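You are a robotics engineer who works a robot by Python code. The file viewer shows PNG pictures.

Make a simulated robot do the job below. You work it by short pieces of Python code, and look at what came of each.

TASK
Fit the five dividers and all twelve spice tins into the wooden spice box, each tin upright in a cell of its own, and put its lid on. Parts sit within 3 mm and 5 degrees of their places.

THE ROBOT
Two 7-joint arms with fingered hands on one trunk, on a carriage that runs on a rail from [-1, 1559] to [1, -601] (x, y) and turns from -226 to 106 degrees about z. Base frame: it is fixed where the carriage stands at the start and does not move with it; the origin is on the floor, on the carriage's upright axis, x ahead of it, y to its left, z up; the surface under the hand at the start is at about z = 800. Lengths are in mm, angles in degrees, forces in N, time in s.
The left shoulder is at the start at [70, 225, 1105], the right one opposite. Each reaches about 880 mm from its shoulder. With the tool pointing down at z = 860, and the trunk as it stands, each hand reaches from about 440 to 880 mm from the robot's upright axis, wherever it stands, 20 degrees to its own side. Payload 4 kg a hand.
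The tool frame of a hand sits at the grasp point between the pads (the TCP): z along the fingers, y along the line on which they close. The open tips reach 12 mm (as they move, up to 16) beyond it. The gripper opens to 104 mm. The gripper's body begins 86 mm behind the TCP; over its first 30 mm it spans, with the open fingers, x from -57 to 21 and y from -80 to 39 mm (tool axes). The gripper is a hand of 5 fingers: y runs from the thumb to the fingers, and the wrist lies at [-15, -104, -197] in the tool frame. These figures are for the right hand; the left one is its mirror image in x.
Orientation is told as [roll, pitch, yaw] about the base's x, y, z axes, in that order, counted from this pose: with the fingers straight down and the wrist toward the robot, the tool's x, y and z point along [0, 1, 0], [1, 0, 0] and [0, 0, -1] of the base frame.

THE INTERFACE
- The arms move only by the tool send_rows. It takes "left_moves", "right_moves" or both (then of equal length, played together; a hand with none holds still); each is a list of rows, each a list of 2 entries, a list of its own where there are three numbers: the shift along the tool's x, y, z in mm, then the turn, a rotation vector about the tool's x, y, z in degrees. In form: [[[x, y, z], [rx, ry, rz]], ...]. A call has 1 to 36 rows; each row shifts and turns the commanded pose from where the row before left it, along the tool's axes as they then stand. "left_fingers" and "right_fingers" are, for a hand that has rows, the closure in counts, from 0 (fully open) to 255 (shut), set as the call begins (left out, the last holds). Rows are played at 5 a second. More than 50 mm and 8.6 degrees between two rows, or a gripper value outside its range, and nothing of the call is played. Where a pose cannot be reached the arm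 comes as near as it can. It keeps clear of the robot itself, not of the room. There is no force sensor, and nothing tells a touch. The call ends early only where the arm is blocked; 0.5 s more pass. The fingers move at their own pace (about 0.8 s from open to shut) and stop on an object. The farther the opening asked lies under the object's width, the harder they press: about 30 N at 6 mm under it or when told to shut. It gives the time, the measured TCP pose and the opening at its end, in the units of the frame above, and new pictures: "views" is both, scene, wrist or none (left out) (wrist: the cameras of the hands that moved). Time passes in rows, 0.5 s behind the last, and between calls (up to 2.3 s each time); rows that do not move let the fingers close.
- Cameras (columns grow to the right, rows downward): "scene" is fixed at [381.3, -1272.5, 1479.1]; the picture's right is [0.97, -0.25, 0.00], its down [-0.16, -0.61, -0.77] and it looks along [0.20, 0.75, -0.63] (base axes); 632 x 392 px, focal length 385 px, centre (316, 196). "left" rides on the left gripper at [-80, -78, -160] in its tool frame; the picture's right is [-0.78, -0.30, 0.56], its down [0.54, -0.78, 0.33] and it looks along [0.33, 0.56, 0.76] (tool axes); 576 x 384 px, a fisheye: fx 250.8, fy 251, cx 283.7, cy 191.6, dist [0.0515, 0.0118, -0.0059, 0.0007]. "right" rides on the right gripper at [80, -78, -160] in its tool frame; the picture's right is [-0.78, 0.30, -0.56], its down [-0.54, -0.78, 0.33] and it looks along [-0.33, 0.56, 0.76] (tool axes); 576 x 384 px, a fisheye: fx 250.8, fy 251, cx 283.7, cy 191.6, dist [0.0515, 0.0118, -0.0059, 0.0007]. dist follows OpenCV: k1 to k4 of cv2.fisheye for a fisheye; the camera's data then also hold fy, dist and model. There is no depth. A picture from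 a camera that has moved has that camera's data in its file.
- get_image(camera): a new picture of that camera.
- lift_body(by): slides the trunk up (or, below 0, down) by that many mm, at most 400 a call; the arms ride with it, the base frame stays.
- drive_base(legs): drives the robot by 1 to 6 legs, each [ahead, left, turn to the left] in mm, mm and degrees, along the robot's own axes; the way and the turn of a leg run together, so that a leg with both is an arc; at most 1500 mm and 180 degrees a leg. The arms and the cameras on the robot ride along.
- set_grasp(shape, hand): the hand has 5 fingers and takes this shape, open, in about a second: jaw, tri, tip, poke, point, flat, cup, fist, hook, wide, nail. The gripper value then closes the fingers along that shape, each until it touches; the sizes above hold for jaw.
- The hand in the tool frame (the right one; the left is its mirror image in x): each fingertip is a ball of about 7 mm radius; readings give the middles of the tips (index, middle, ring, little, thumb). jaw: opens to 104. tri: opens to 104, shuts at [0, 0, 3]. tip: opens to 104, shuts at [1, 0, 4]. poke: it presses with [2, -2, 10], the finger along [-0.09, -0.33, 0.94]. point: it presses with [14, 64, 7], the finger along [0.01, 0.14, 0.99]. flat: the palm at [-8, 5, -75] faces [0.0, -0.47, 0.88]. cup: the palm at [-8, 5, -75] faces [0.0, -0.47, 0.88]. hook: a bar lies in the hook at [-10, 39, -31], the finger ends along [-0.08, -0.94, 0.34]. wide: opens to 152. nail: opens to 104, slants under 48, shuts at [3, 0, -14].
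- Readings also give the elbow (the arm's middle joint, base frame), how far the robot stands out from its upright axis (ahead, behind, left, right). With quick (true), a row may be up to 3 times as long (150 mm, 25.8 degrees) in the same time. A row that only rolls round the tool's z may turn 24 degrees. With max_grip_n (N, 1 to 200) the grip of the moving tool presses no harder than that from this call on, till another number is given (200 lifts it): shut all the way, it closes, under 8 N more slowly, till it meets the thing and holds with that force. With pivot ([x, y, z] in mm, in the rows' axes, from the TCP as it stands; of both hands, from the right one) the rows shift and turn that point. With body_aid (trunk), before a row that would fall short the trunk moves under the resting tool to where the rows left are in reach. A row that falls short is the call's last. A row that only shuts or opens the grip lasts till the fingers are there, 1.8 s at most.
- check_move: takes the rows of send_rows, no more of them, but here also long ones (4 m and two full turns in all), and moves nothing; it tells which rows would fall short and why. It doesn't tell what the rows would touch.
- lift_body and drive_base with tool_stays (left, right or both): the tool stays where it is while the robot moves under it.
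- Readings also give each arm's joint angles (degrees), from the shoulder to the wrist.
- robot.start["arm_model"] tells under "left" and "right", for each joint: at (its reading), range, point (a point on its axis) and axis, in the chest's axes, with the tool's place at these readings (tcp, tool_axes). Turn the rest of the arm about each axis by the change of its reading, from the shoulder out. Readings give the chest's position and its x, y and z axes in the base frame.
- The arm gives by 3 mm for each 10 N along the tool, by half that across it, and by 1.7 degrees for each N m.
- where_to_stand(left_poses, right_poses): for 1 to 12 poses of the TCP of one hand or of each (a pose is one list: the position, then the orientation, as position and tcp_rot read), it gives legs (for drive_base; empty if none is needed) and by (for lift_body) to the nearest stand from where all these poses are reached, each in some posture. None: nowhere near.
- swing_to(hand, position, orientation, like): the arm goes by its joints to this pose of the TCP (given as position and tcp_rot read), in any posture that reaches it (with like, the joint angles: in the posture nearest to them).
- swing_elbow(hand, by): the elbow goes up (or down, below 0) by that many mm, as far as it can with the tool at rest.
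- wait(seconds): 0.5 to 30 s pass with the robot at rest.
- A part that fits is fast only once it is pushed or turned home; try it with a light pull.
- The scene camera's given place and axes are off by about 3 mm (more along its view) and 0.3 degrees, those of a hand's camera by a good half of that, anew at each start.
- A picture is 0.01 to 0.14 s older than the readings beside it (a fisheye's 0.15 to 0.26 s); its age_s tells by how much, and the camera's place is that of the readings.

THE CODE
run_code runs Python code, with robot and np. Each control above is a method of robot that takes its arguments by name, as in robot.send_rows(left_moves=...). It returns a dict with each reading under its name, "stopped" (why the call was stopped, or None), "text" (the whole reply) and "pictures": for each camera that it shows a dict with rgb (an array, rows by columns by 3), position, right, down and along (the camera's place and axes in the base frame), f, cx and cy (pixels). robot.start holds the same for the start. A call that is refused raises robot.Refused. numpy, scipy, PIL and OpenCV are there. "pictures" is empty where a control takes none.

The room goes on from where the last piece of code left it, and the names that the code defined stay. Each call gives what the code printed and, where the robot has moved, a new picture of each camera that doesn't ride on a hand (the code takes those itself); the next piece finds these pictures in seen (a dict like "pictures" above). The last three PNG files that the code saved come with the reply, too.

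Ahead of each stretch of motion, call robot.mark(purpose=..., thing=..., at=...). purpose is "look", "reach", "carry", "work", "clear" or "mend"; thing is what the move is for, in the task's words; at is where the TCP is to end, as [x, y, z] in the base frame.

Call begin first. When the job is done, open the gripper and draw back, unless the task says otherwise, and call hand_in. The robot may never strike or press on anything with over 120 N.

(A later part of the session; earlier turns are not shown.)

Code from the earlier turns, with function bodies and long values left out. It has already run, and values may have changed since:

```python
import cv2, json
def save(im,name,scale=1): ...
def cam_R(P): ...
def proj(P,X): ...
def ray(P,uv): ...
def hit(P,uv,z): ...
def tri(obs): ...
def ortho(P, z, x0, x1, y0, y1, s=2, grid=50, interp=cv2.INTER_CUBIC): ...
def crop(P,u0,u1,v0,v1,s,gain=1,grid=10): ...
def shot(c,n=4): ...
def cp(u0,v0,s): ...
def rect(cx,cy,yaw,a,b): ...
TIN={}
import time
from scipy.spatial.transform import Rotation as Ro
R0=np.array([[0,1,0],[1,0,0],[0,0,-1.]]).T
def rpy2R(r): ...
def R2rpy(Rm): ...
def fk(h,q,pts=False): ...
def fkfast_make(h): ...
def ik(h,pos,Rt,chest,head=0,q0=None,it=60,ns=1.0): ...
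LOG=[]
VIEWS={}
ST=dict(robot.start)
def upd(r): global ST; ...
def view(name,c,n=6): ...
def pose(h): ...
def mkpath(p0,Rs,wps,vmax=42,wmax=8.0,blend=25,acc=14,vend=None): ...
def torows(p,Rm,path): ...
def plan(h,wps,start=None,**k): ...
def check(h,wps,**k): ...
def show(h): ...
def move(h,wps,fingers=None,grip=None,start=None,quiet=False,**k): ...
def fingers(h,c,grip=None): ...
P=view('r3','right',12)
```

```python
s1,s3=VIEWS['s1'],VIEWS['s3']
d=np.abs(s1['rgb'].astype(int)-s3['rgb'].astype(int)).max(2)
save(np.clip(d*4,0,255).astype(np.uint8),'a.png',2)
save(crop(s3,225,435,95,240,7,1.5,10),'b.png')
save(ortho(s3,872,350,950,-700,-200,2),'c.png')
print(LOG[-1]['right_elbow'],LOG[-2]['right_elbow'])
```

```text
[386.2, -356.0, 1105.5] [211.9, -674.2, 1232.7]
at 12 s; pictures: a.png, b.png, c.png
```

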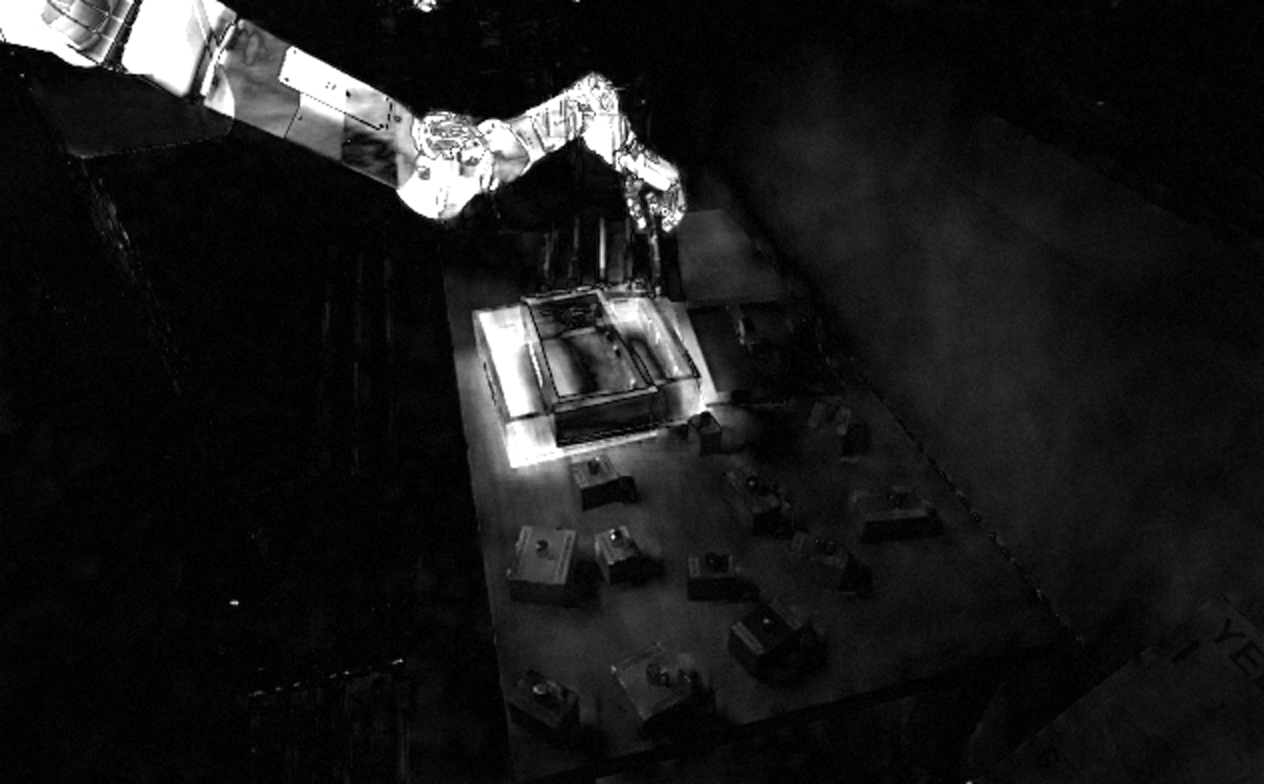

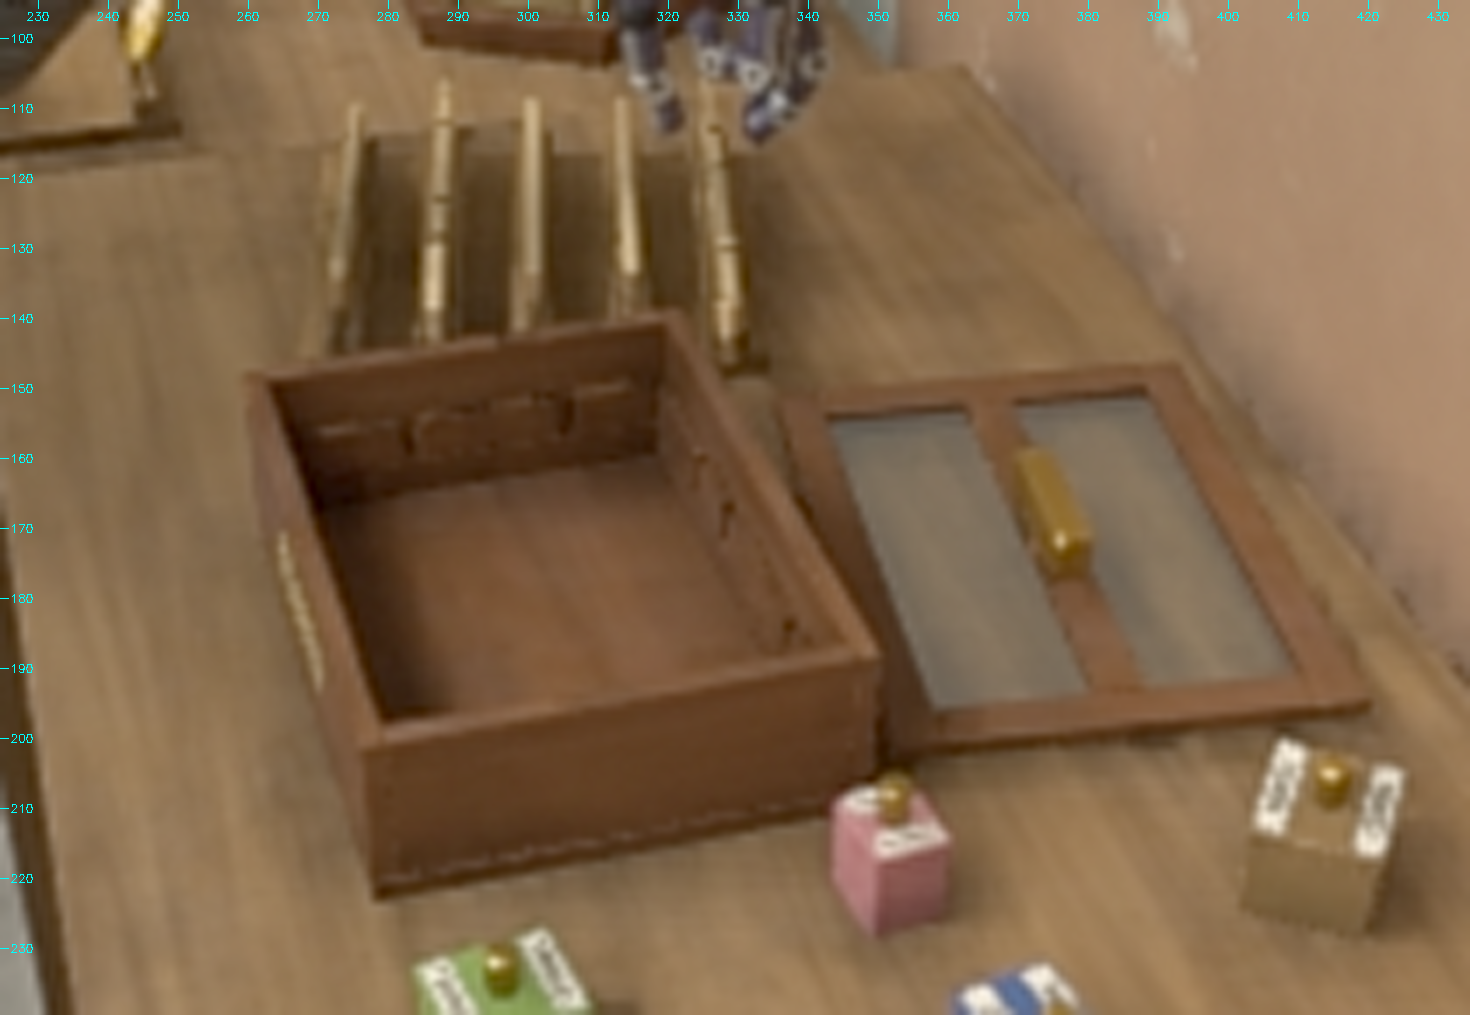

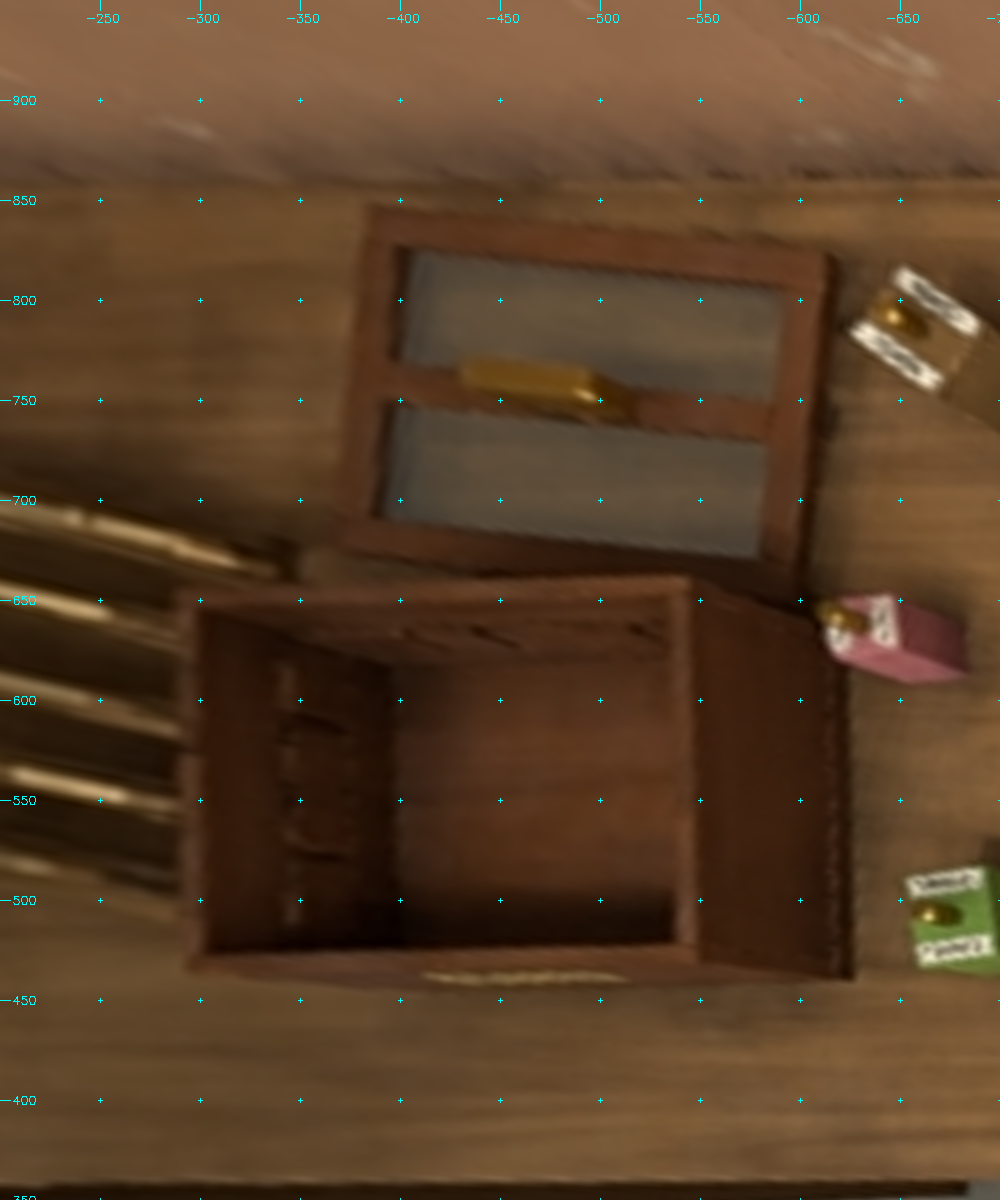

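```python
src=r'''
from scipy.ndimage import map_coordinates, gaussian_filter
def aabb(x0,x1,y0,y1,z0,z1): return [min(x0,x1),min(y0,y1),min(z0,z1),max(x0,x1),max(y0,y1),max(z0,z1)]
def loop(x0,x1,y0,y1,z): 
    c=[(x0,y0,z),(x1,y0,z),(x1,y1,z),(x0,y1,z)]; return [(c[i],c[(i+1)%4]) for i in range(4)]
def g_box(p,n):
    hx,hy,wt,lt,zt,zl,zf,sw,zs=[p[k] for k in 'hx hy wt lt zt zl zf sw zs'.split()]
    ax,ay=hx-wt,hy-wt; ix,iy=ax-lt,ay-lt
    E=loop(-hx,hx,-hy,hy,zt)+loop(-ax,ax,-ay,ay,zt)+loop(-hx,hx,-hy,hy,0)+loop(-ix,ix,-iy,iy,zf)
    E+=[((a*hx,b*hy,0),(a*hx,b*hy,zt)) for a in(-1,1) for b in(-1,1)]
    O=[aabb(-hx,hx,-hy,hy,0,zf)]
    ys=[-iy,p['y3'],p['y2'],p['y1'],iy]; xs=[-ix,p['x1'],p['x2'],ix]; s=sw/2
    for a in(-1,1):
        O+=[aabb(a*ax,a*hx,-hy,hy,0,zt),aabb(-hx,hx,a*ay,a*hy,0,zt),aabb(a*ix,a*ax,-ay,ay,0,zs),aabb(-ax,ax,a*iy,a*ay,0,zs)]
        for i in range(4):
            u,v=ys[i]+s*(i>0),ys[i+1]-s*(i<3); O.append(aabb(a*ix,a*ax,u,v,0,zl))
            E+=[((a*ix,u+2,zl),(a*ix,v-2,zl)),((a*ax,u+2,zl),(a*ax,v-2,zl))]
            if i>0: E+=[((a*ix,u,zs),(a*ix,u,zl-2)),((a*ix,u,zs),(a*ax,u,zs))]
            if i<3: E+=[((a*ix,v,zs),(a*ix,v,zl-2)),((a*ix,v,zs),(a*ax,v,zs))]
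        for i in range(3):
            u,v=xs[i]+s*(i>0),xs[i+1]-s*(i<2); O.append(aabb(u,v,a*iy,a*ay,0,zl))
            E+=[((u+2,a*iy,zl),(v-2,a*iy,zl)),((u+2,a*ay,zl),(v-2,a*ay,zl))]
            if i>0: E+=[((u,a*iy,zs),(u,a*iy,zl-2)),((u,a*iy,zs),(u,a*ay,zs))]
            if i<2: E+=[((v,a*iy,zs),(v,a*iy,zl-2)),((v,a*iy,zs),(v,a*ay,zs))]
    return np.array(E,float),np.array(O,float)
def g_div(p,n,long):
    # origin: middle of the top face; length along y for long, along x for short ones
    t=p['th']/2; H=p['H']; hl=p['LL' if long else 'LS']/2; tb=p['tab']; ht=p['ht']; s=p['dsw']/2; hs=p['hs']; c=p['ch']
    sl=[p['y3'],p['y2'],p['y1']] if long else [p['x1'],p['x2']]
    b=hl-tb; E=[]; O=[]
    if long:
        out=[(-hl,0)]
        for y in sl: out+=[(y-s-c,0),(y-s,-c),(y-s,-hs),(y+s,-hs),(y+s,-c),(y+s+c,0)]
        out+=[(hl,0),(hl,-ht),(b,-ht),(b,-H),(-b,-H),(-b,-ht),(-hl,-ht)]
        e=[-b]+sl+[b]; O.append(aabb(-t,t,-b,b,-H,-hs))
        for i in range(4): O.append(aabb(-t,t,e[i]+s*(i>0),e[i+1]-s*(i<3),-H,-c)); O.append(aabb(-t,t,e[i]+(s+c)*(i>0),e[i+1]-(s+c)*(i<3),-H,0))
    else:
        out=[(-hl,0),(hl,0),(hl,-ht),(b,-ht),(b,-H)]
        for y in sl[::-1]: out+=[(y+s,-H),(y+s,-H+hs),(y-s,-H+hs),(y-s,-H)]
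        out+=[(-b,-H),(-b,-ht),(-hl,-ht)]
        e=[-b]+sl+[b]; O.append(aabb(-t,t,-b,b,-H+hs,0))
        for i in range(3): O.append(aabb(-t,t,e[i]+s*(i>0),e[i+1]-s*(i<2),-H,0))
    O+=[aabb(-t,t,b,hl,-ht,0),aabb(-t,t,-b,-hl,-ht,0)]
    for i in range(len(out)):
        u,v=out[i],out[(i+1)%len(out)]
        E+=[((-t,*u),(-t,*v)),((t,*u),(t,*v))]
        if not(long and abs(u[1]+c)<1e-9): E.append(((-t,*u),(t,*u)))
    E=np.array(E,float); O=np.array(O,float)
    if not long: E=E[...,[1,0,2]]; O=O[:,[1,0,2,4,3,5]]
    return E,O
def g_tin(p,n):
    # origin: middle of the top face; y along the labels
    c,r=TCELL[n]; a=p['tr%d'%r]/2; b=p['tc%d'%c]/2; H=p['tH']; k=p['kr']
    E=loop(-a,a,-b,b,0)+loop(-a,a,-b,b,-H)+[((i*a,j*b,0),(i*a,j*b,-H)) for i in(-1,1) for j in(-1,1)]
    return np.array(E,float),np.array([aabb(-a,a,-b,b,-H,0),aabb(-k,k,-k,k,0,p['kh'])],float)
def g_rack(p,n):
    O=[aabb(-113,113,-100,100,0,8)]
    for i in range(5):
        for s in(-1,1): O.append(aabb((i-2)*46+s*3.8,(i-2)*46+s*10,-100,100,0,24))
    return np.zeros((0,2,3)),np.array(O,float)
def g_lid(p,n):
    a,b,t,f,m=p['la'],p['lb'],p['lth'],p['lf'],p['lm']
    E=loop(-a,a,-b,b,0)+loop(-a,a,-b,b,-t)+loop(m,a-f,-b+f,b-f,0)+loop(-a+f,-m,-b+f,b-f,0)
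    return np.array(E,float),np.array([aabb(-a,a,-b,b,-t,0),aabb(-p['hw'],p['hw'],-p['hl'],p['hl'],0,p['hh'])],float)
def geom(p,o):
    k=OBJ[o]
    if k=='box': return g_box(p,o)
    if k=='long': return g_div(p,o,True)
    if k=='short': return g_div(p,o,False)
    if k=='rack': return g_rack(p,o)
    if k=='lid': return g_lid(p,o)
    return g_tin(p,k)
def eul(a,b,c):
    a,b,c=np.radians([a,b,c]); ca,sa,cb,sb,cc,sc=np.cos(a),np.sin(a),np.cos(b),np.sin(b),np.cos(c),np.sin(c)
    return np.array([[cc,-sc,0],[sc,cc,0],[0,0,1]])@np.array([[cb,0,sb],[0,1,0],[-sb,0,cb]])@np.array([[1,0,0],[0,ca,-sa],[0,sa,ca]])
K6=['x','y','z','a','b','c']
def six(p,n): return np.array([p.get(n+'.'+k,0.) for k in K6])
def opose(p,o,v=None):
    s=six(p,o); t=s[:3].copy(); Rm=eul(*s[3:]); par=PARENT.get(o)
    if par is None: return t,Rm
    if par=='table': t[2]+=p['z0']+{'box':0,'rack':0,'long':p['zr']+p['H'],'short':p['zr']+p['H'],'lid':p['lz']}.get(OBJ[o],p['tH']); return t,Rm
    if par=='hand':
        T,Q=toolpose(p,v); Q=Q@R0.T; return T+Q@t,Q@Rm
    T,Q=opose(p,par,v); t[2]+=p['zf']+(p['H'] if OBJ[o] in('long','short') else p['tH']); return T+Q@t,Q@Rm
def toolpose(p,v):
    # tool pose that belongs to the view: from the camera's given pose, the nominal mount and the view's own error
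    P=VIEWS[v]
    if P['cam']=='scene': return toolpose(p,P['with'])
    mt,mR=MOUNT[P['cam']]; Q=cam_R(P)@mR.T; T=np.array(P['position'])-Q@mt; s=six(p,v)
    return T+s[:3],eul(*s[3:])@Q
def vcam(p,v):
    P=VIEWS[v]; c=P['cam']; s=six(p,c)
    if c=='scene': pos=np.array(P['position'])+s[:3]; Rc=eul(*s[3:])@cam_R(P)
    else:
        T,Q=toolpose(p,v); mt,mR=MOUNT[c]; pos=T+Q@(mt+s[:3]); Rc=Q@eul(*s[3:])@mR
    C=dict(P); C.update(position=pos,right=Rc[:,0],down=Rc[:,1],along=Rc[:,2]); k=1+p.get(c+'.f',0)/100
    C['f']=P['f']*k
    if 'fy' in P: C['fy']=P['fy']*k
    return C
def occl(cam,X,boxes,shrink=0.25):
    hid=np.zeros(len(X),bool)
    for T,Q,O in boxes:
        o=(cam-T)@Q; d=(X-T)@Q-o; d=np.where(np.abs(d)<1e-9,1e-9,d)
        t0=(O[None,:,:3]+shrink-o)/d[:,None]; t1=(O[None,:,3:]-shrink-o)/d[:,None]
        tn=np.minimum(t0,t1).max(2); tf=np.maximum(t0,t1).min(2)
        hid|=((tn<tf)&(tn<1)&(tf>0)).any(1)
    return hid
def samples(p,v,objs,step=2.5,occ=None):
    C=vcam(p,v); G={o:geom(p,o) for o in set(objs)|set(occ or [])}; PS={o:opose(p,o,v) for o in G}
    boxes=[(*PS[o],G[o][1]) for o in G]; out={}; m=C.get('mask'); Hh,Ww=C['rgb'].shape[:2]
    for o in objs:
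        E=G[o][0]
        if not len(E): continue
        T,Q=PS[o]; W=E@Q.T+T; uv=proj(C,W); ln=np.linalg.norm(uv[:,1]-uv[:,0],axis=1); I=[];TT=[]
        for i,l in enumerate(np.minimum(ln,400)):
            if l<2.5: continue
            k=max(int((l-2)/step),1); tt=(1+(np.arange(k)+.5)/k*(l-2))/l; I+=[i]*k; TT+=list(tt)
        if not I: continue
        I=np.array(I); TT=np.array(TT); D=W[I,1]-W[I,0]; X=W[I,0]+TT[:,None]*D
        a=proj(C,X); tg=proj(C,X+D*1e-3)-a; tg/=np.linalg.norm(tg,axis=1)[:,None]+1e-12
        ok=(a[:,0]>4)&(a[:,0]<Ww-5)&(a[:,1]>4)&(a[:,1]<Hh-5)&((X-C['position'])@C['along']>0)
        if C['cam']!='scene': ok&=np.hypot(a[:,0]-C['cx'],a[:,1]-C['cy'])<298
        if m is not None: ok&=~m[np.clip(a[:,1].round().astype(int),0,Hh-1),np.clip(a[:,0].round().astype(int),0,Ww-1)]
        ok[ok]&=~occl(C['position'],X[ok],boxes)
        out[o]=(I[ok],TT[ok],a[ok],tg[ok])
    return out
def measure(p,v,objs,rng=2.5,occ=None,minstr=2.0):
    P=VIEWS[v]
    if 'g' not in P: P['g']=gaussian_filter(255*(P['rgb'].astype(np.float32)/255)**0.8,(0.4,0.4,0))
    Sm=samples(p,v,objs,occ=occ); obs=[]
    if not Sm: return obs
    allA=np.concatenate([s[2] for s in Sm.values()]); allT=np.concatenate([s[3] for s in Sm.values()])
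    for o,(I,TT,a,tg) in Sm.items():
        if not len(I): continue
        nr=np.c_[-tg[:,1],tg[:,0]]; ds=np.arange(-rng-1,rng+1.01,.25); pr=0
        for w in(-1,0,1):
            q=a[:,None]+nr[:,None]*ds[None,:,None]+tg[:,None]*w*.8
            pr=pr+np.stack([map_coordinates(P['g'][...,c],[q[...,1],q[...,0]],order=1,mode='nearest') for c in range(3)],-1)/3
        g=np.linalg.norm(pr[:,4:]-pr[:,:-4],axis=2); dd=ds[2:-2]
        pk=np.zeros_like(g,bool); pk[:,1:-1]=(g[:,1:-1]>=g[:,:-2])&(g[:,1:-1]>g[:,2:])
        sc=np.where(pk,np.sqrt(g)*np.exp(-.5*(dd/(rng*.6))**2),0); j=np.clip(sc.argmax(1),1,g.shape[1]-2); k=np.arange(len(j))
        g0,g1,g2=g[k,j-1],g[k,j],g[k,j+1]; off=dd[j]+.25*np.clip(.5*(g0-g2)/np.minimum(g0-2*g1+g2,-1e-6),-1,1)
        ok=(sc.max(1)>0)&(g1>minstr)&(np.abs(off)<=rng)
        # edges that have a parallel neighbour very near are less sure
        dv=allA[None]-a[:,None]; dn=np.abs((dv*nr[:,None]).sum(2)); dt=np.abs((dv*tg[:,None]).sum(2)); par=np.abs(tg@allT.T)>.9
        near=(par&(dt<1.6)&(dn>.25)&(dn<2.2)).any(1)
        w=np.clip(g1/14,.15,1)*np.where(near,.3,1)
        obs.append(dict(v=v,o=o,I=I[ok],T=TT[ok],uv=(a+nr*off[:,None])[ok],n=nr[ok],w=w[ok]))
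    return obs
def resid(p,obs,only=None):
    G={};Cs={};r=[]
    for b in obs:
        o,v=b['o'],b['v']
        if o not in G: G[o]=geom(p,o)[0]
        if v not in Cs: Cs[v]=vcam(p,v)
        E=G[o]; T,Q=opose(p,o,v); X=(E[b['I'],0]+b['T'][:,None]*(E[b['I'],1]-E[b['I'],0]))@Q.T+T
        r.append(((proj(Cs[v],X)-b['uv'])*b['n']).sum(1))
    return r
def affects(k,b):
    if '.' not in k: return True
    n=k.split('.')[0]; P=VIEWS[b['v']]
    return n in(b['o'],b['v'],P['cam'],PARENT.get(b['o']),P.get('with'))
def solve(p,obs,free,it=3,sig=0.6,cov=False):
    # free: name -> (prior mean or None, prior sigma)
    ks=list(free); mu=np.array([p.get(k,0.) if free[k][0] is None else free[k][0] for k in ks]); sg=np.array([free[k][1] for k in ks])
    obs=[b for b in obs if len(b['I'])]; w0=np.concatenate([b['w'] for b in obs]); ends=np.cumsum([0]+[len(b['I']) for b in obs])
    for i in range(it):
        r0=resid(p,obs); r=np.concatenate(r0); J=np.zeros((len(r),len(ks)))
        for j,k in enumerate(ks):
            q=dict(p); q[k]=p.get(k,0.)+.01; idx=[m for m,b in enumerate(obs) if affects(k,b)]
            for m,x in zip(idx,resid(q,[obs[m] for m in idx])): J[ends[m]:ends[m+1],j]=(x-r0[m])/.01
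        x=np.array([p.get(k,0.) for k in ks]); dx=np.zeros(len(ks))
        for m in range(6):
            rr=r+J@dx; cs=max(.35,1.5*np.median(np.abs(rr))); w=w0/(1+(rr/cs)**2)/sig**2
            A=J.T@(J*w[:,None])+np.diag(1/sg**2); dx=-np.linalg.solve(A,J.T@(w*r)+(x-mu)/sg**2)
        for k,val in zip(ks,x+dx): p[k]=float(val)
    r=np.concatenate(resid(p,obs))
    return np.median(np.abs(r)),len(r),dict(zip(ks,np.sqrt(np.diag(np.linalg.inv(A)))))
def fit(p,scn,free,rngs=(3,2,1.5,1.2),occ={},verbose=True):
    free={k:((p.get(k,0.) if v[0] is None else v[0]),v[1]) for k,v in free.items()}
    for rng in rngs:
        obs=[]
        for v,objs in scn.items(): obs+=measure(p,v,objs,rng,occ.get(v))
        m,n,sd=solve(p,obs,free,it=2)
    if verbose: print('median res %.2f px, n=%d'%(m,n))
    return obs,sd
def overlay(p,v,objs,box=None,s=4,gain=1.4,occ=None,col=(0,255,0)):
    P=VIEWS[v]; Sm=samples(p,v,objs,1.6,occ)
    if box is None:
        A=np.concatenate([x[2] for x in Sm.values()]); Hh,Ww=P['rgb'].shape[:2]
        box=(max(int(A[:,0].min())-12,0),min(int(A[:,0].max())+12,Ww),max(int(A[:,1].min())-12,0),min(int(A[:,1].max())+12,Hh))
        s=min(1400/(box[1]-box[0]),1100/(box[3]-box[2]),10)
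    im=crop(P,*box,s,gain,20 if s<7 else 10)
    for o,(I,TT,a,tg) in Sm.items():
        for u in a: cv2.circle(im,(int(round(((u[0]-box[0]+.5)*s-.5)*16)),int(round(((u[1]-box[2]+.5)*s-.5)*16))),12,col,-1,cv2.LINE_AA,4)
    return im
def setp(p,o,s):
    for k,v in zip(K6,s): p[o+'.'+k]=float(v)
def fr(o,keys,sg,mu=None): return {o+'.'+k:(mu,sg) for k in keys}
'''
exec(src); open('lib.py','w').write(src)
MOUNT={}
for c,t in [('right',[80,-78,-160.]),('left',[-80,-78,-160.])]:
    rs=Ro.from_matrix([rpy2R(Q['rot']).T@cam_R(Q) for Q in VIEWS.values() if Q['cam']==c]).mean()
    MOUNT[c]=(np.array(t),rs.as_matrix()); print(c,np.round(rs.as_matrix().T,4).tolist())
TCELL={'brown':(1,1),'yellow':(1,2),'teal':(1,3),'purple':(2,1),'grey':(2,2),'pink':(2,3),'red':(3,1),'orange':(3,2),'blue':(3,3),'green':(4,1),'black':(4,2),'cream':(4,3)}
p=dict(z0=800,hx=95,hy=126.5,wt=8,lt=6,zt=72,zl=46,zf=8,sw=7.5,zs=27,y1=52.9,y2=15,y3=-65.1,x1=-27.5,x2=40.5,th=6,H=39,LL=235,LS=173,tab=6,ht=19,dsw=7.5,hs=20,ch=2,zr=8,
 tH=38,kr=7.5,kh=18,tc1=54,tc2=29,tc3=71,tc4=42,tr1=47.5,tr2=59,tr3=35.5,la=95,lb=126.5,lth=6,lf=20,lm=10,hw=10,hl=32,hh=25,lz=12)
OBJ={'boxA':'box','boxB':'box','rack':'rack','lid':'lid','d5':'long','d2':'long','d4':'short','d3':'short','d1':'short'}; PARENT={o:'table' for o in OBJ}
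setp(p,'boxA',[498,-437,0,0,0,3.9]); setp(p,'boxB',[563,-419,0,0,0,2]); setp(p,'rack',[632,-116,0,0,0,-13.2]); setp(p,'lid',[794,-412,0,0,0,-6])
setp(p,'d5',[719.4,-136,0,0,0,-13.2]); setp(p,'d2',[588,-105.5,0,0,0,166.8]); setp(p,'d4',[676,-126,0,0,0,-103.2]); setp(p,'d1',[544,-95,0,0,0,-103.2]); setp(p,'d3',[632,-115.7,0,0,0,76.8])
for n,x in TIN.items(): OBJ[n]=n; PARENT[n]='table'; setp(p,n,[x[0],x[1],0,0,0,x[2]+90])
def polymask(polys,shape=(384,576),dil=3):
    m=np.zeros(shape,np.uint8)
    for q in polys: cv2.fillPoly(m,[np.round(np.array(q)).astype(np.int32)],1)
    return cv2.dilate(m,np.ones((2*dil+1,2*dil+1),np.uint8))>0
palm=[(345,149),(370,149),(412,184),(478,244),(505,240),(576,258),(576,384),(408,384),(405,348),(380,325),(364,276),(356,215),(332,190),(335,160)]
MK={}
MK['r_open']=polymask([palm,[(345,149),(305,160),(283,172),(282,186),(300,198),(330,190),(335,205),(325,226),(293,262),(282,284),(250,294),(240,320),(258,327),(305,308),(366,282)]])
MK['r_25']=polymask([palm,[(345,149),(298,166),(266,212),(270,222),(292,234),(310,214),(332,200),(330,220),(305,240),(293,262),(262,255),(256,266),(264,285),(288,292),(310,302),(364,278),(370,200)]])
def mirror(m): return np.roll(m[:,::-1],-8,1)
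MK['l_open']=polymask([[(215,143),(262,160),(284,172),(283,186),(250,203),(236,198),(215,212),(250,225),(290,280),(315,287),(330,312),(322,325),(270,306),(205,278),(195,318),(165,345),(160,384),(0,384),(0,240),(60,230),(92,234),(158,177),(195,145)]])
for v,k in [('r0','r_open'),('r1','r_open'),('r2','r_25'),('r3','r_25'),('l0','l_open'),('l1','l_open')]: VIEWS[v]['mask']=MK[k]
DIV=['d1','d2','d3','d4','d5']; TINS=list(TCELL)
save(overlay(p,'r2',['boxA']+DIV+['lid']+TINS,occ=['rack']),'a.png'); save(overlay(p,'r3',['boxB']+DIV,occ=['rack']),'b.png'); save(overlay(p,'s1',['boxA']+DIV+['lid']+TINS,occ=['rack']),'c.png')
```

```text
right [[-0.7759, 0.2964, -0.5569], [-0.5355, -0.7761, 0.333], [-0.3336, 0.5566, 0.7609]]
left [[-0.7756, -0.2979, 0.5565], [0.5361, -0.7762, 0.3317], [0.3332, 0.5557, 0.7617]]
at 12 s; pictures: a.png, b.png, c.png
```

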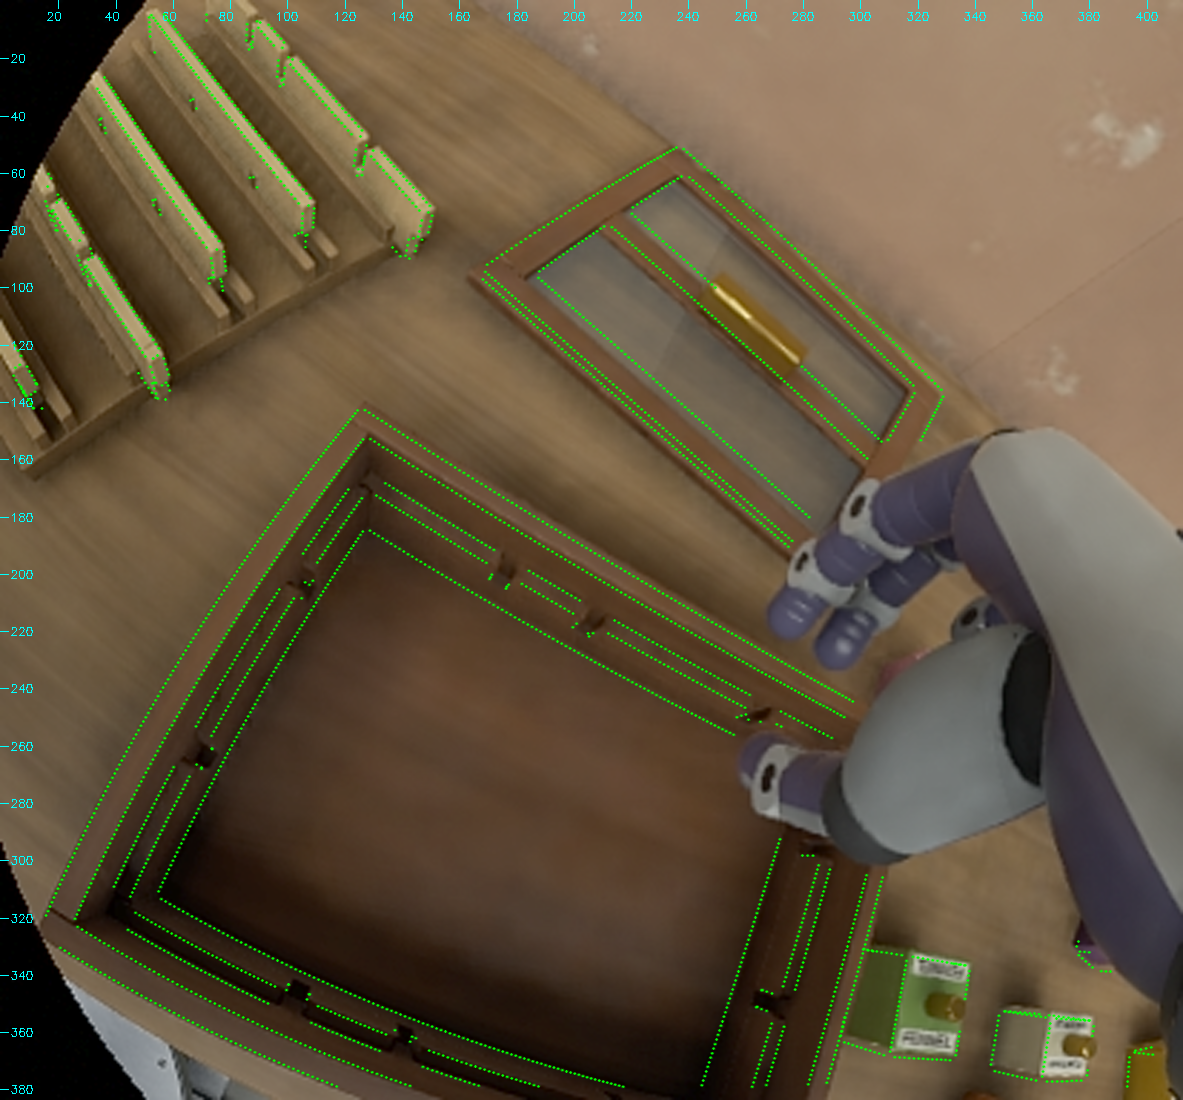

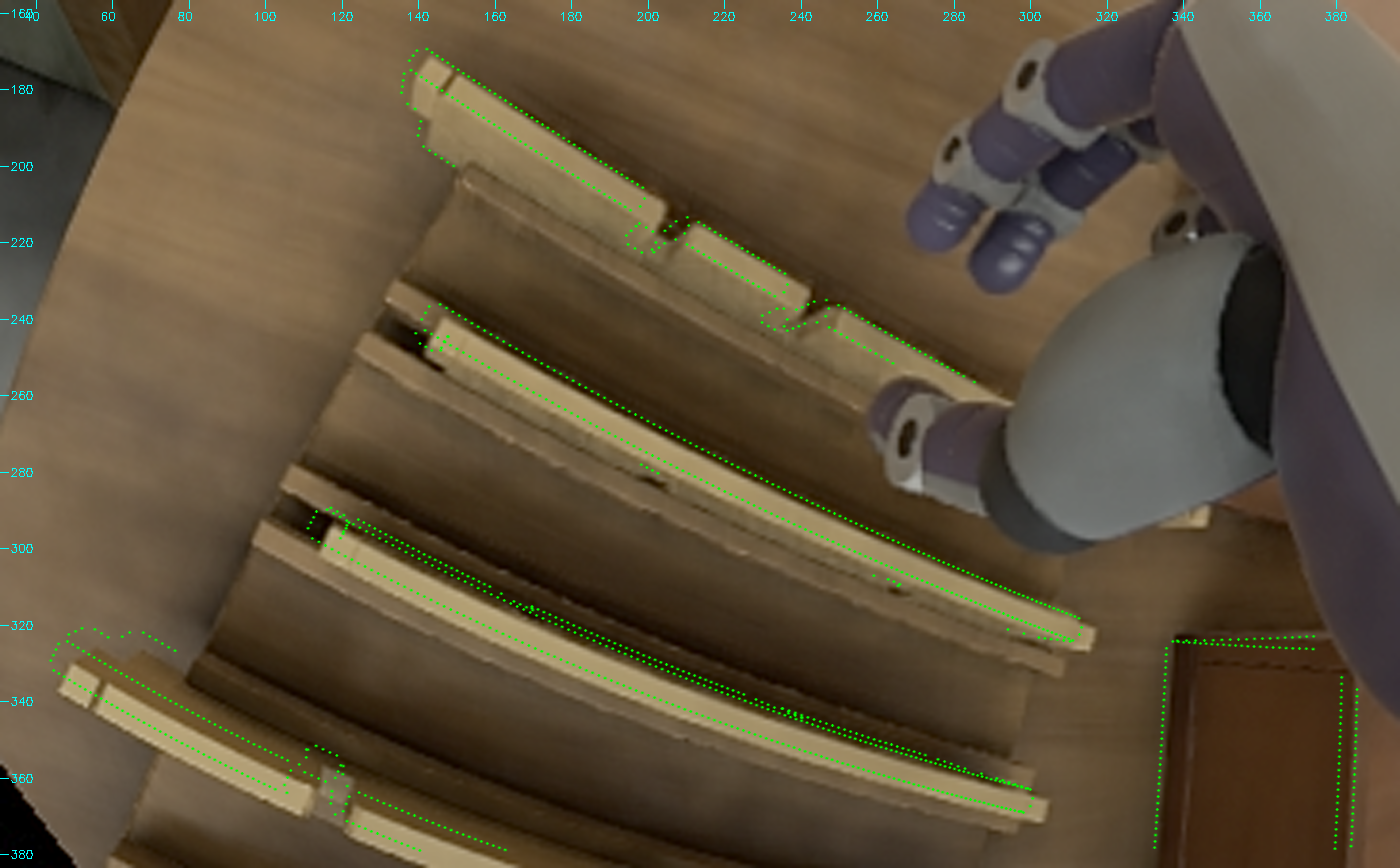

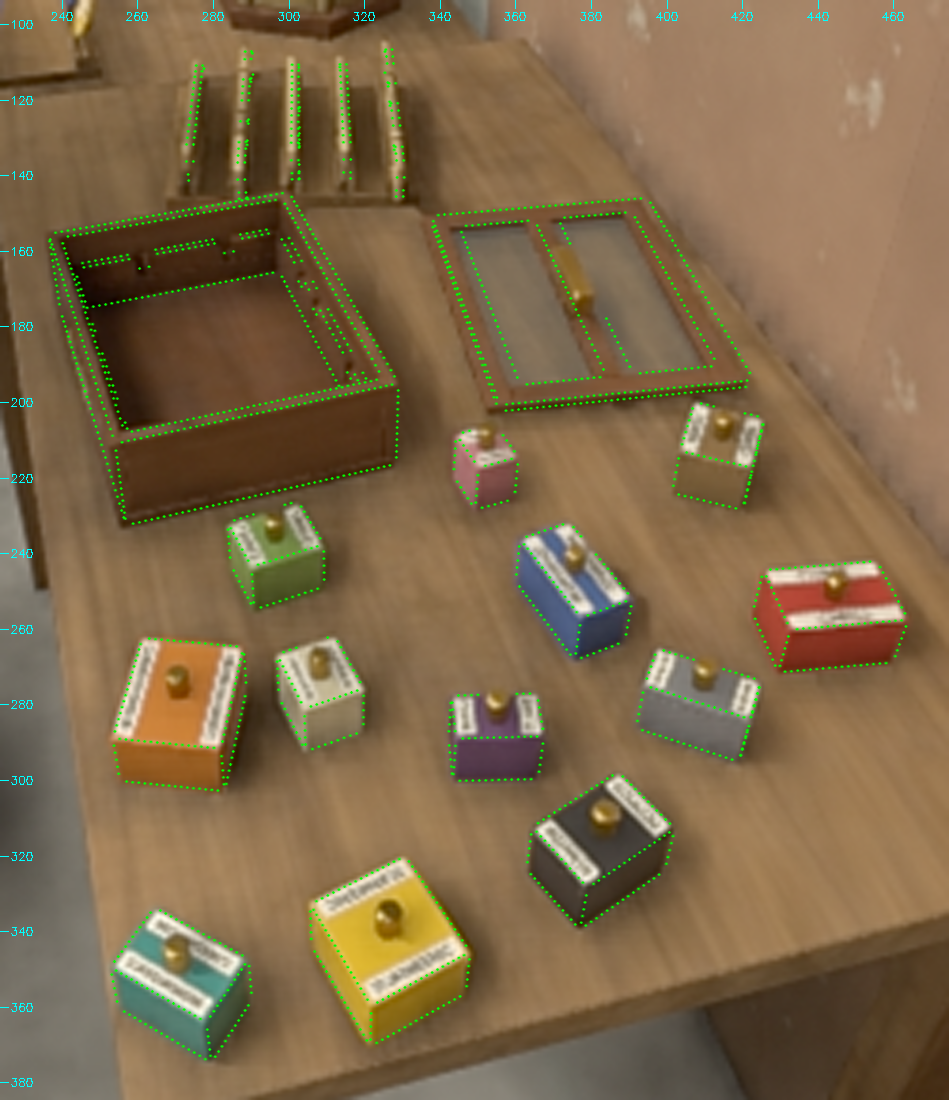

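```python
Q=VIEWS['r3']; d=-(3.5*Q['right']+3*Q['down'])*210/251; setp(p,'r3',[*d,0,0,0])
setp(p,'lid',[790,-410,0,0,0,-6]); p['lz']=10; p['lth']=4
p['boxA.x']=497.5; p['hx']=96
def vfree(v,st=.8,sr=.1): return {**fr(v,'xyz',st,0),**fr(v,'abc',sr,0)}
def camfree(c): 
    k=1 if c=='scene' else .6
    return {**fr(c,'xyz',3*k,0),**fr(c,'abc',.3*k,0),c+'.f':(0,.3)}
scn={'r0':['boxA','lid']+DIV+TINS,'r1':['boxA','lid']+DIV+TINS,'r2':['boxA','lid']+DIV+TINS,'r3':['boxB']+DIV,'l0':['boxA','lid']+DIV,'l1':['boxA','lid']+DIV,'s1':['boxA','lid']+DIV+TINS,'s3':['boxB']}
occ={v:['rack'] for v in scn}; occ['s3']=['pink']
free={'z0':(800,3)}
for c in ['right','left','scene']: free.update(camfree(c))
for v in scn:
    if v[0]!='s': free.update(vfree(v))
for o in ['boxA','boxB','lid']+TINS: free.update(fr(o,'xyc',5))
for o in DIV: free.update(fr(o,'xyc',5))
for k in 'hx hy wt lt zt zl zf y1 y2 y3 x1 x2 th H LL LS tab zr tH tc1 tc2 tc3 tc4 tr1 tr2 tr3 la lb lf lm lz lth'.split(): free[k]=(None,2)
t0=time.time()
obs,sd=fit(p,scn,free,rngs=(4,3,2,1.5),occ=occ); print(time.time()-t0)
def rep(keys): print(', '.join('%s=%.2f'%(k,p[k]) for k in keys))
def rep6(names):
    for n in names: print(n,np.round(six(p,n),2).tolist(),round(p.get(n+'.f',0),2))
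rep([k for k in p if '.' not in k]); rep6(['right','left','scene']+[v for v in scn if v[0]!='s']+['boxA','boxB','lid']+DIV)
save(overlay(p,'r2',['boxA']+DIV+['lid']+TINS,occ=['rack']),'a.png'); save(overlay(p,'r3',['boxB']+DIV,occ=['rack']),'b.png'); save(overlay(p,'s3',['boxB','lid'],occ=['pink']),'c.png')
```

```text
median res 0.17 px, n=8368
17.46403408050537
z0=800.88, hx=95.93, hy=127.18, wt=8.75, lt=6.02, zt=74.25, zl=45.88, zf=9.77, sw=7.50, zs=27.00, y1=52.94, y2=15.25, y3=-65.07, x1=-28.10, x2=40.78, th=6.24, H=36.24, LL=234.02, LS=172.61, tab=5.82, ht=19.00, dsw=7.50, hs=20.00, ch=2.00, zr=12.22, tH=38.38, kr=7.50, kh=18.00, tc1=53.08, tc2=29.06, tc3=70.63, tc4=40.87, tr1=46.47, tr2=58.91, tr3=34.84, la=96.36, lb=126.88, lth=0.03, lf=20.00, lm=10.00, hw=10.00, hl=32.00, hh=25.00, lz=11.83
right [0.32, 0.39, -0.82, 0.04, -0.12, 0.11] 0.06
left [-0.27, -1.21, 1.38, 0.04, 0.0, -0.15] -0.21
scene [-1.07, 3.22, 0.63, -0.03, -0.1, -0.16] 0.22
r0 [0.12, -0.66, 0.29, 0.0, -0.01, 0.02] 0
r1 [0.11, -0.32, 0.16, -0.04, 0.03, -0.03] 0
r2 [-1.01, -0.23, 0.71, -0.03, -0.02, -0.06] 0
r3 [1.19, 1.0, -1.0, 0.03, -0.0, 0.03] 0
l0 [0.07, -0.68, -0.03, -0.05, -0.07, 0.01] 0
l1 [-0.41, 0.57, -0.25, 0.04, 0.07, 0.03] 0
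boxA [497.74, -437.92, 0.0, 0.0, 0.0, 3.59] 0
boxB [564.09, -419.98, 0.0, 0.0, 0.0, 1.24] 0
lid [787.72, -410.37, 0.0, 0.0, 0.0, -5.99] 0
d1 [543.31, -97.21, 0.0, 0.0, 0.0, -103.02] 0
d2 [586.93, -107.63, 0.0, 0.0, 0.0, 167.04] 0
d3 [630.88, -117.8, 0.0, 0.0, 0.0, 76.97] 0
d4 [674.71, -127.93, 0.0, 0.0, 0.0, -103.04] 0
d5 [718.57, -137.97, 0.0, 0.0, 0.0, -13.03] 0
at 12 s; pictures: a.png, b.png, c.png
```

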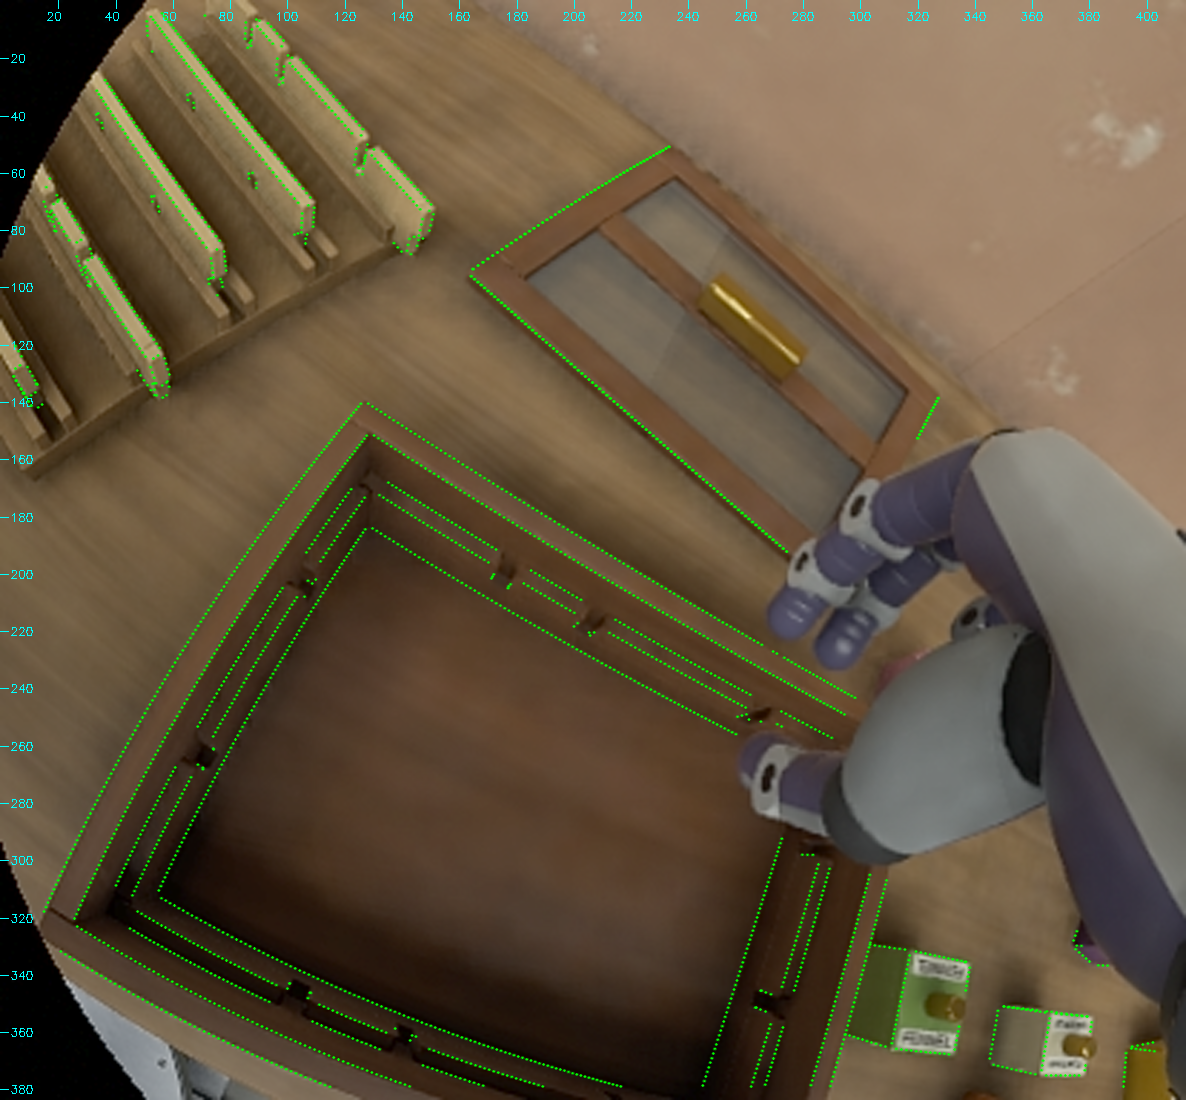

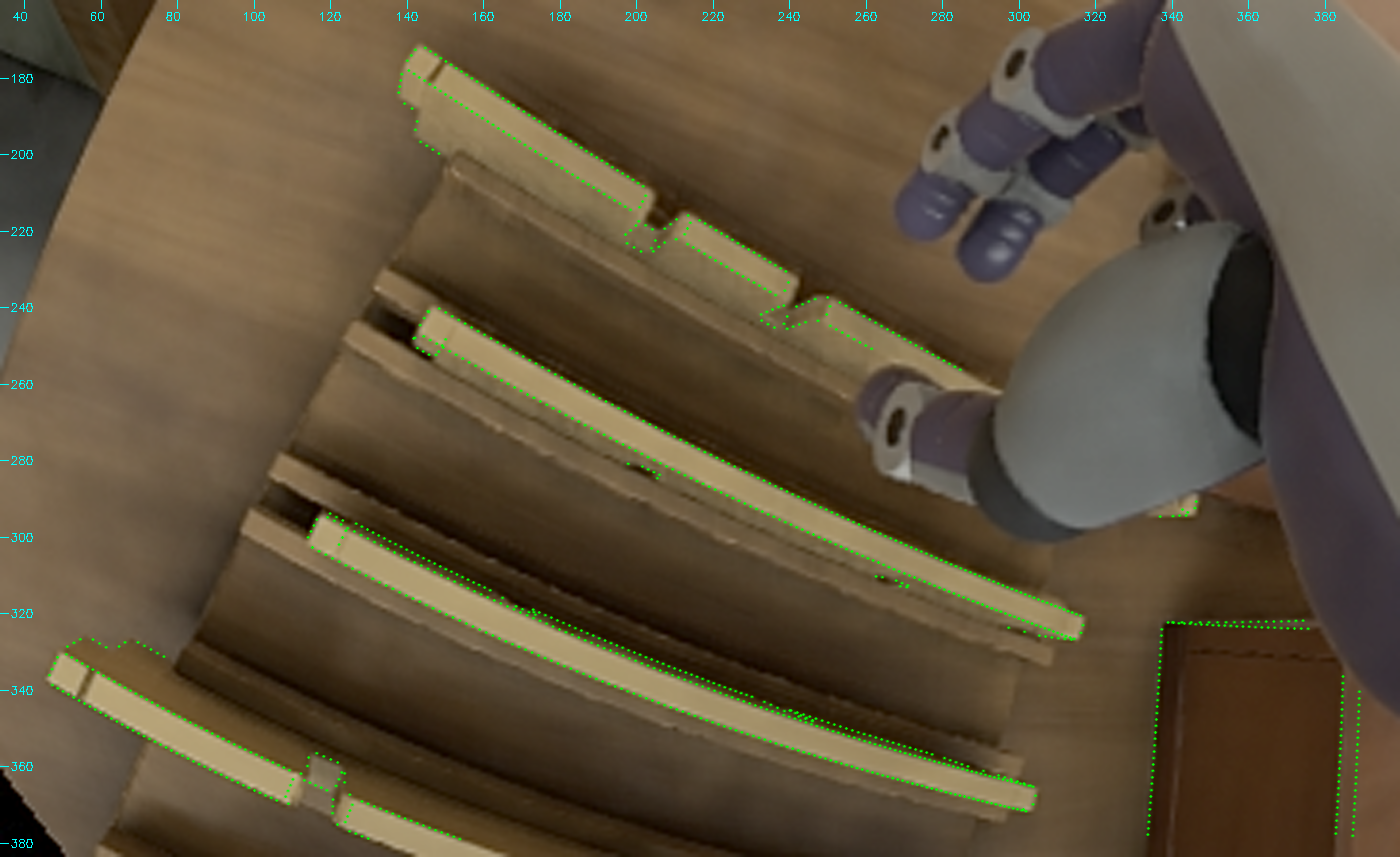

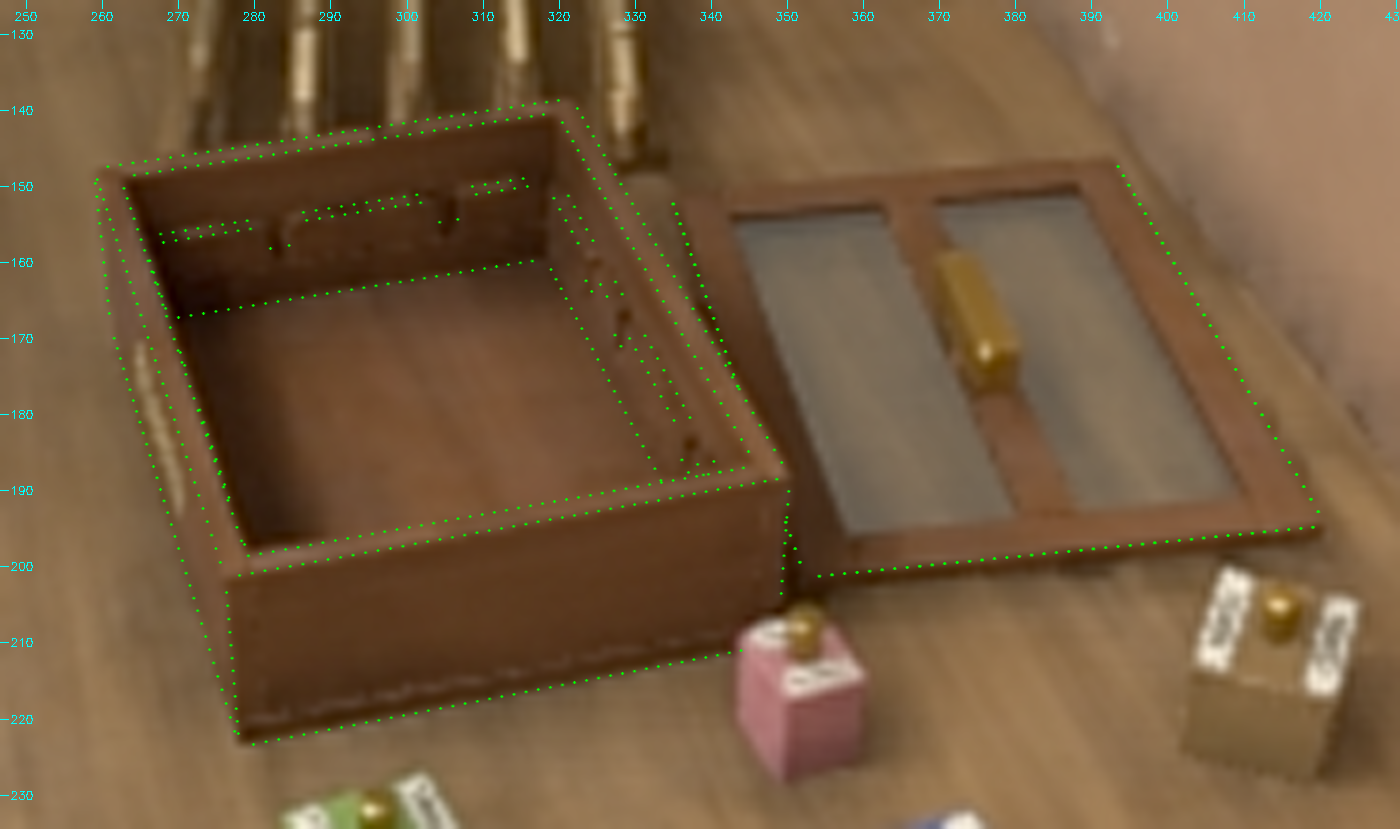

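```python
p['lth']=5.
def sideview(v,x,y0=-90,y1=90,z0=-110,z1=40,s=6,gain=1.3):
    C=vcam(p,v); T,Q=toolpose(p,v)
    ys=y0+(np.arange(int((y1-y0)*s))+.5)/s; zs=z0+(np.arange(int((z1-z0)*s))+.5)/s
    Z,Y=np.meshgrid(zs,ys,indexing='ij'); X=np.stack([np.full_like(Y,x),Y,Z],-1)@Q.T+T
    uv=proj(C,X).astype(np.float32); im=cv2.remap(C['rgb'],uv[...,0],uv[...,1],cv2.INTER_CUBIC)
    im=np.ascontiguousarray((255*(im/255.)**(1/gain)).astype(np.uint8))
    for y in range(int(y0),int(y1),10):
        cv2.putText(im,str(y),(int((y-y0)*s)-8,12),0,.4,(0,255,255),1)
        for z in range(int(z0),int(z1),10): cv2.drawMarker(im,(int((y-y0)*s),int((z-z0)*s)),(0,255,255),cv2.MARKER_CROSS,5,1)
    for z in range(int(z0),int(z1),10): cv2.putText(im,str(z),(2,int((z-z0)*s)+4),0,.4,(0,255,255),1)
    return im
VIEWS['s2']['with']='r2'; VIEWS['s3']['with']='r3'
save(sideview('r2',12),'a.png'); save(sideview('s2',-9),'b.png')
```

```text
at 12 s; pictures: a.png, b.png
```

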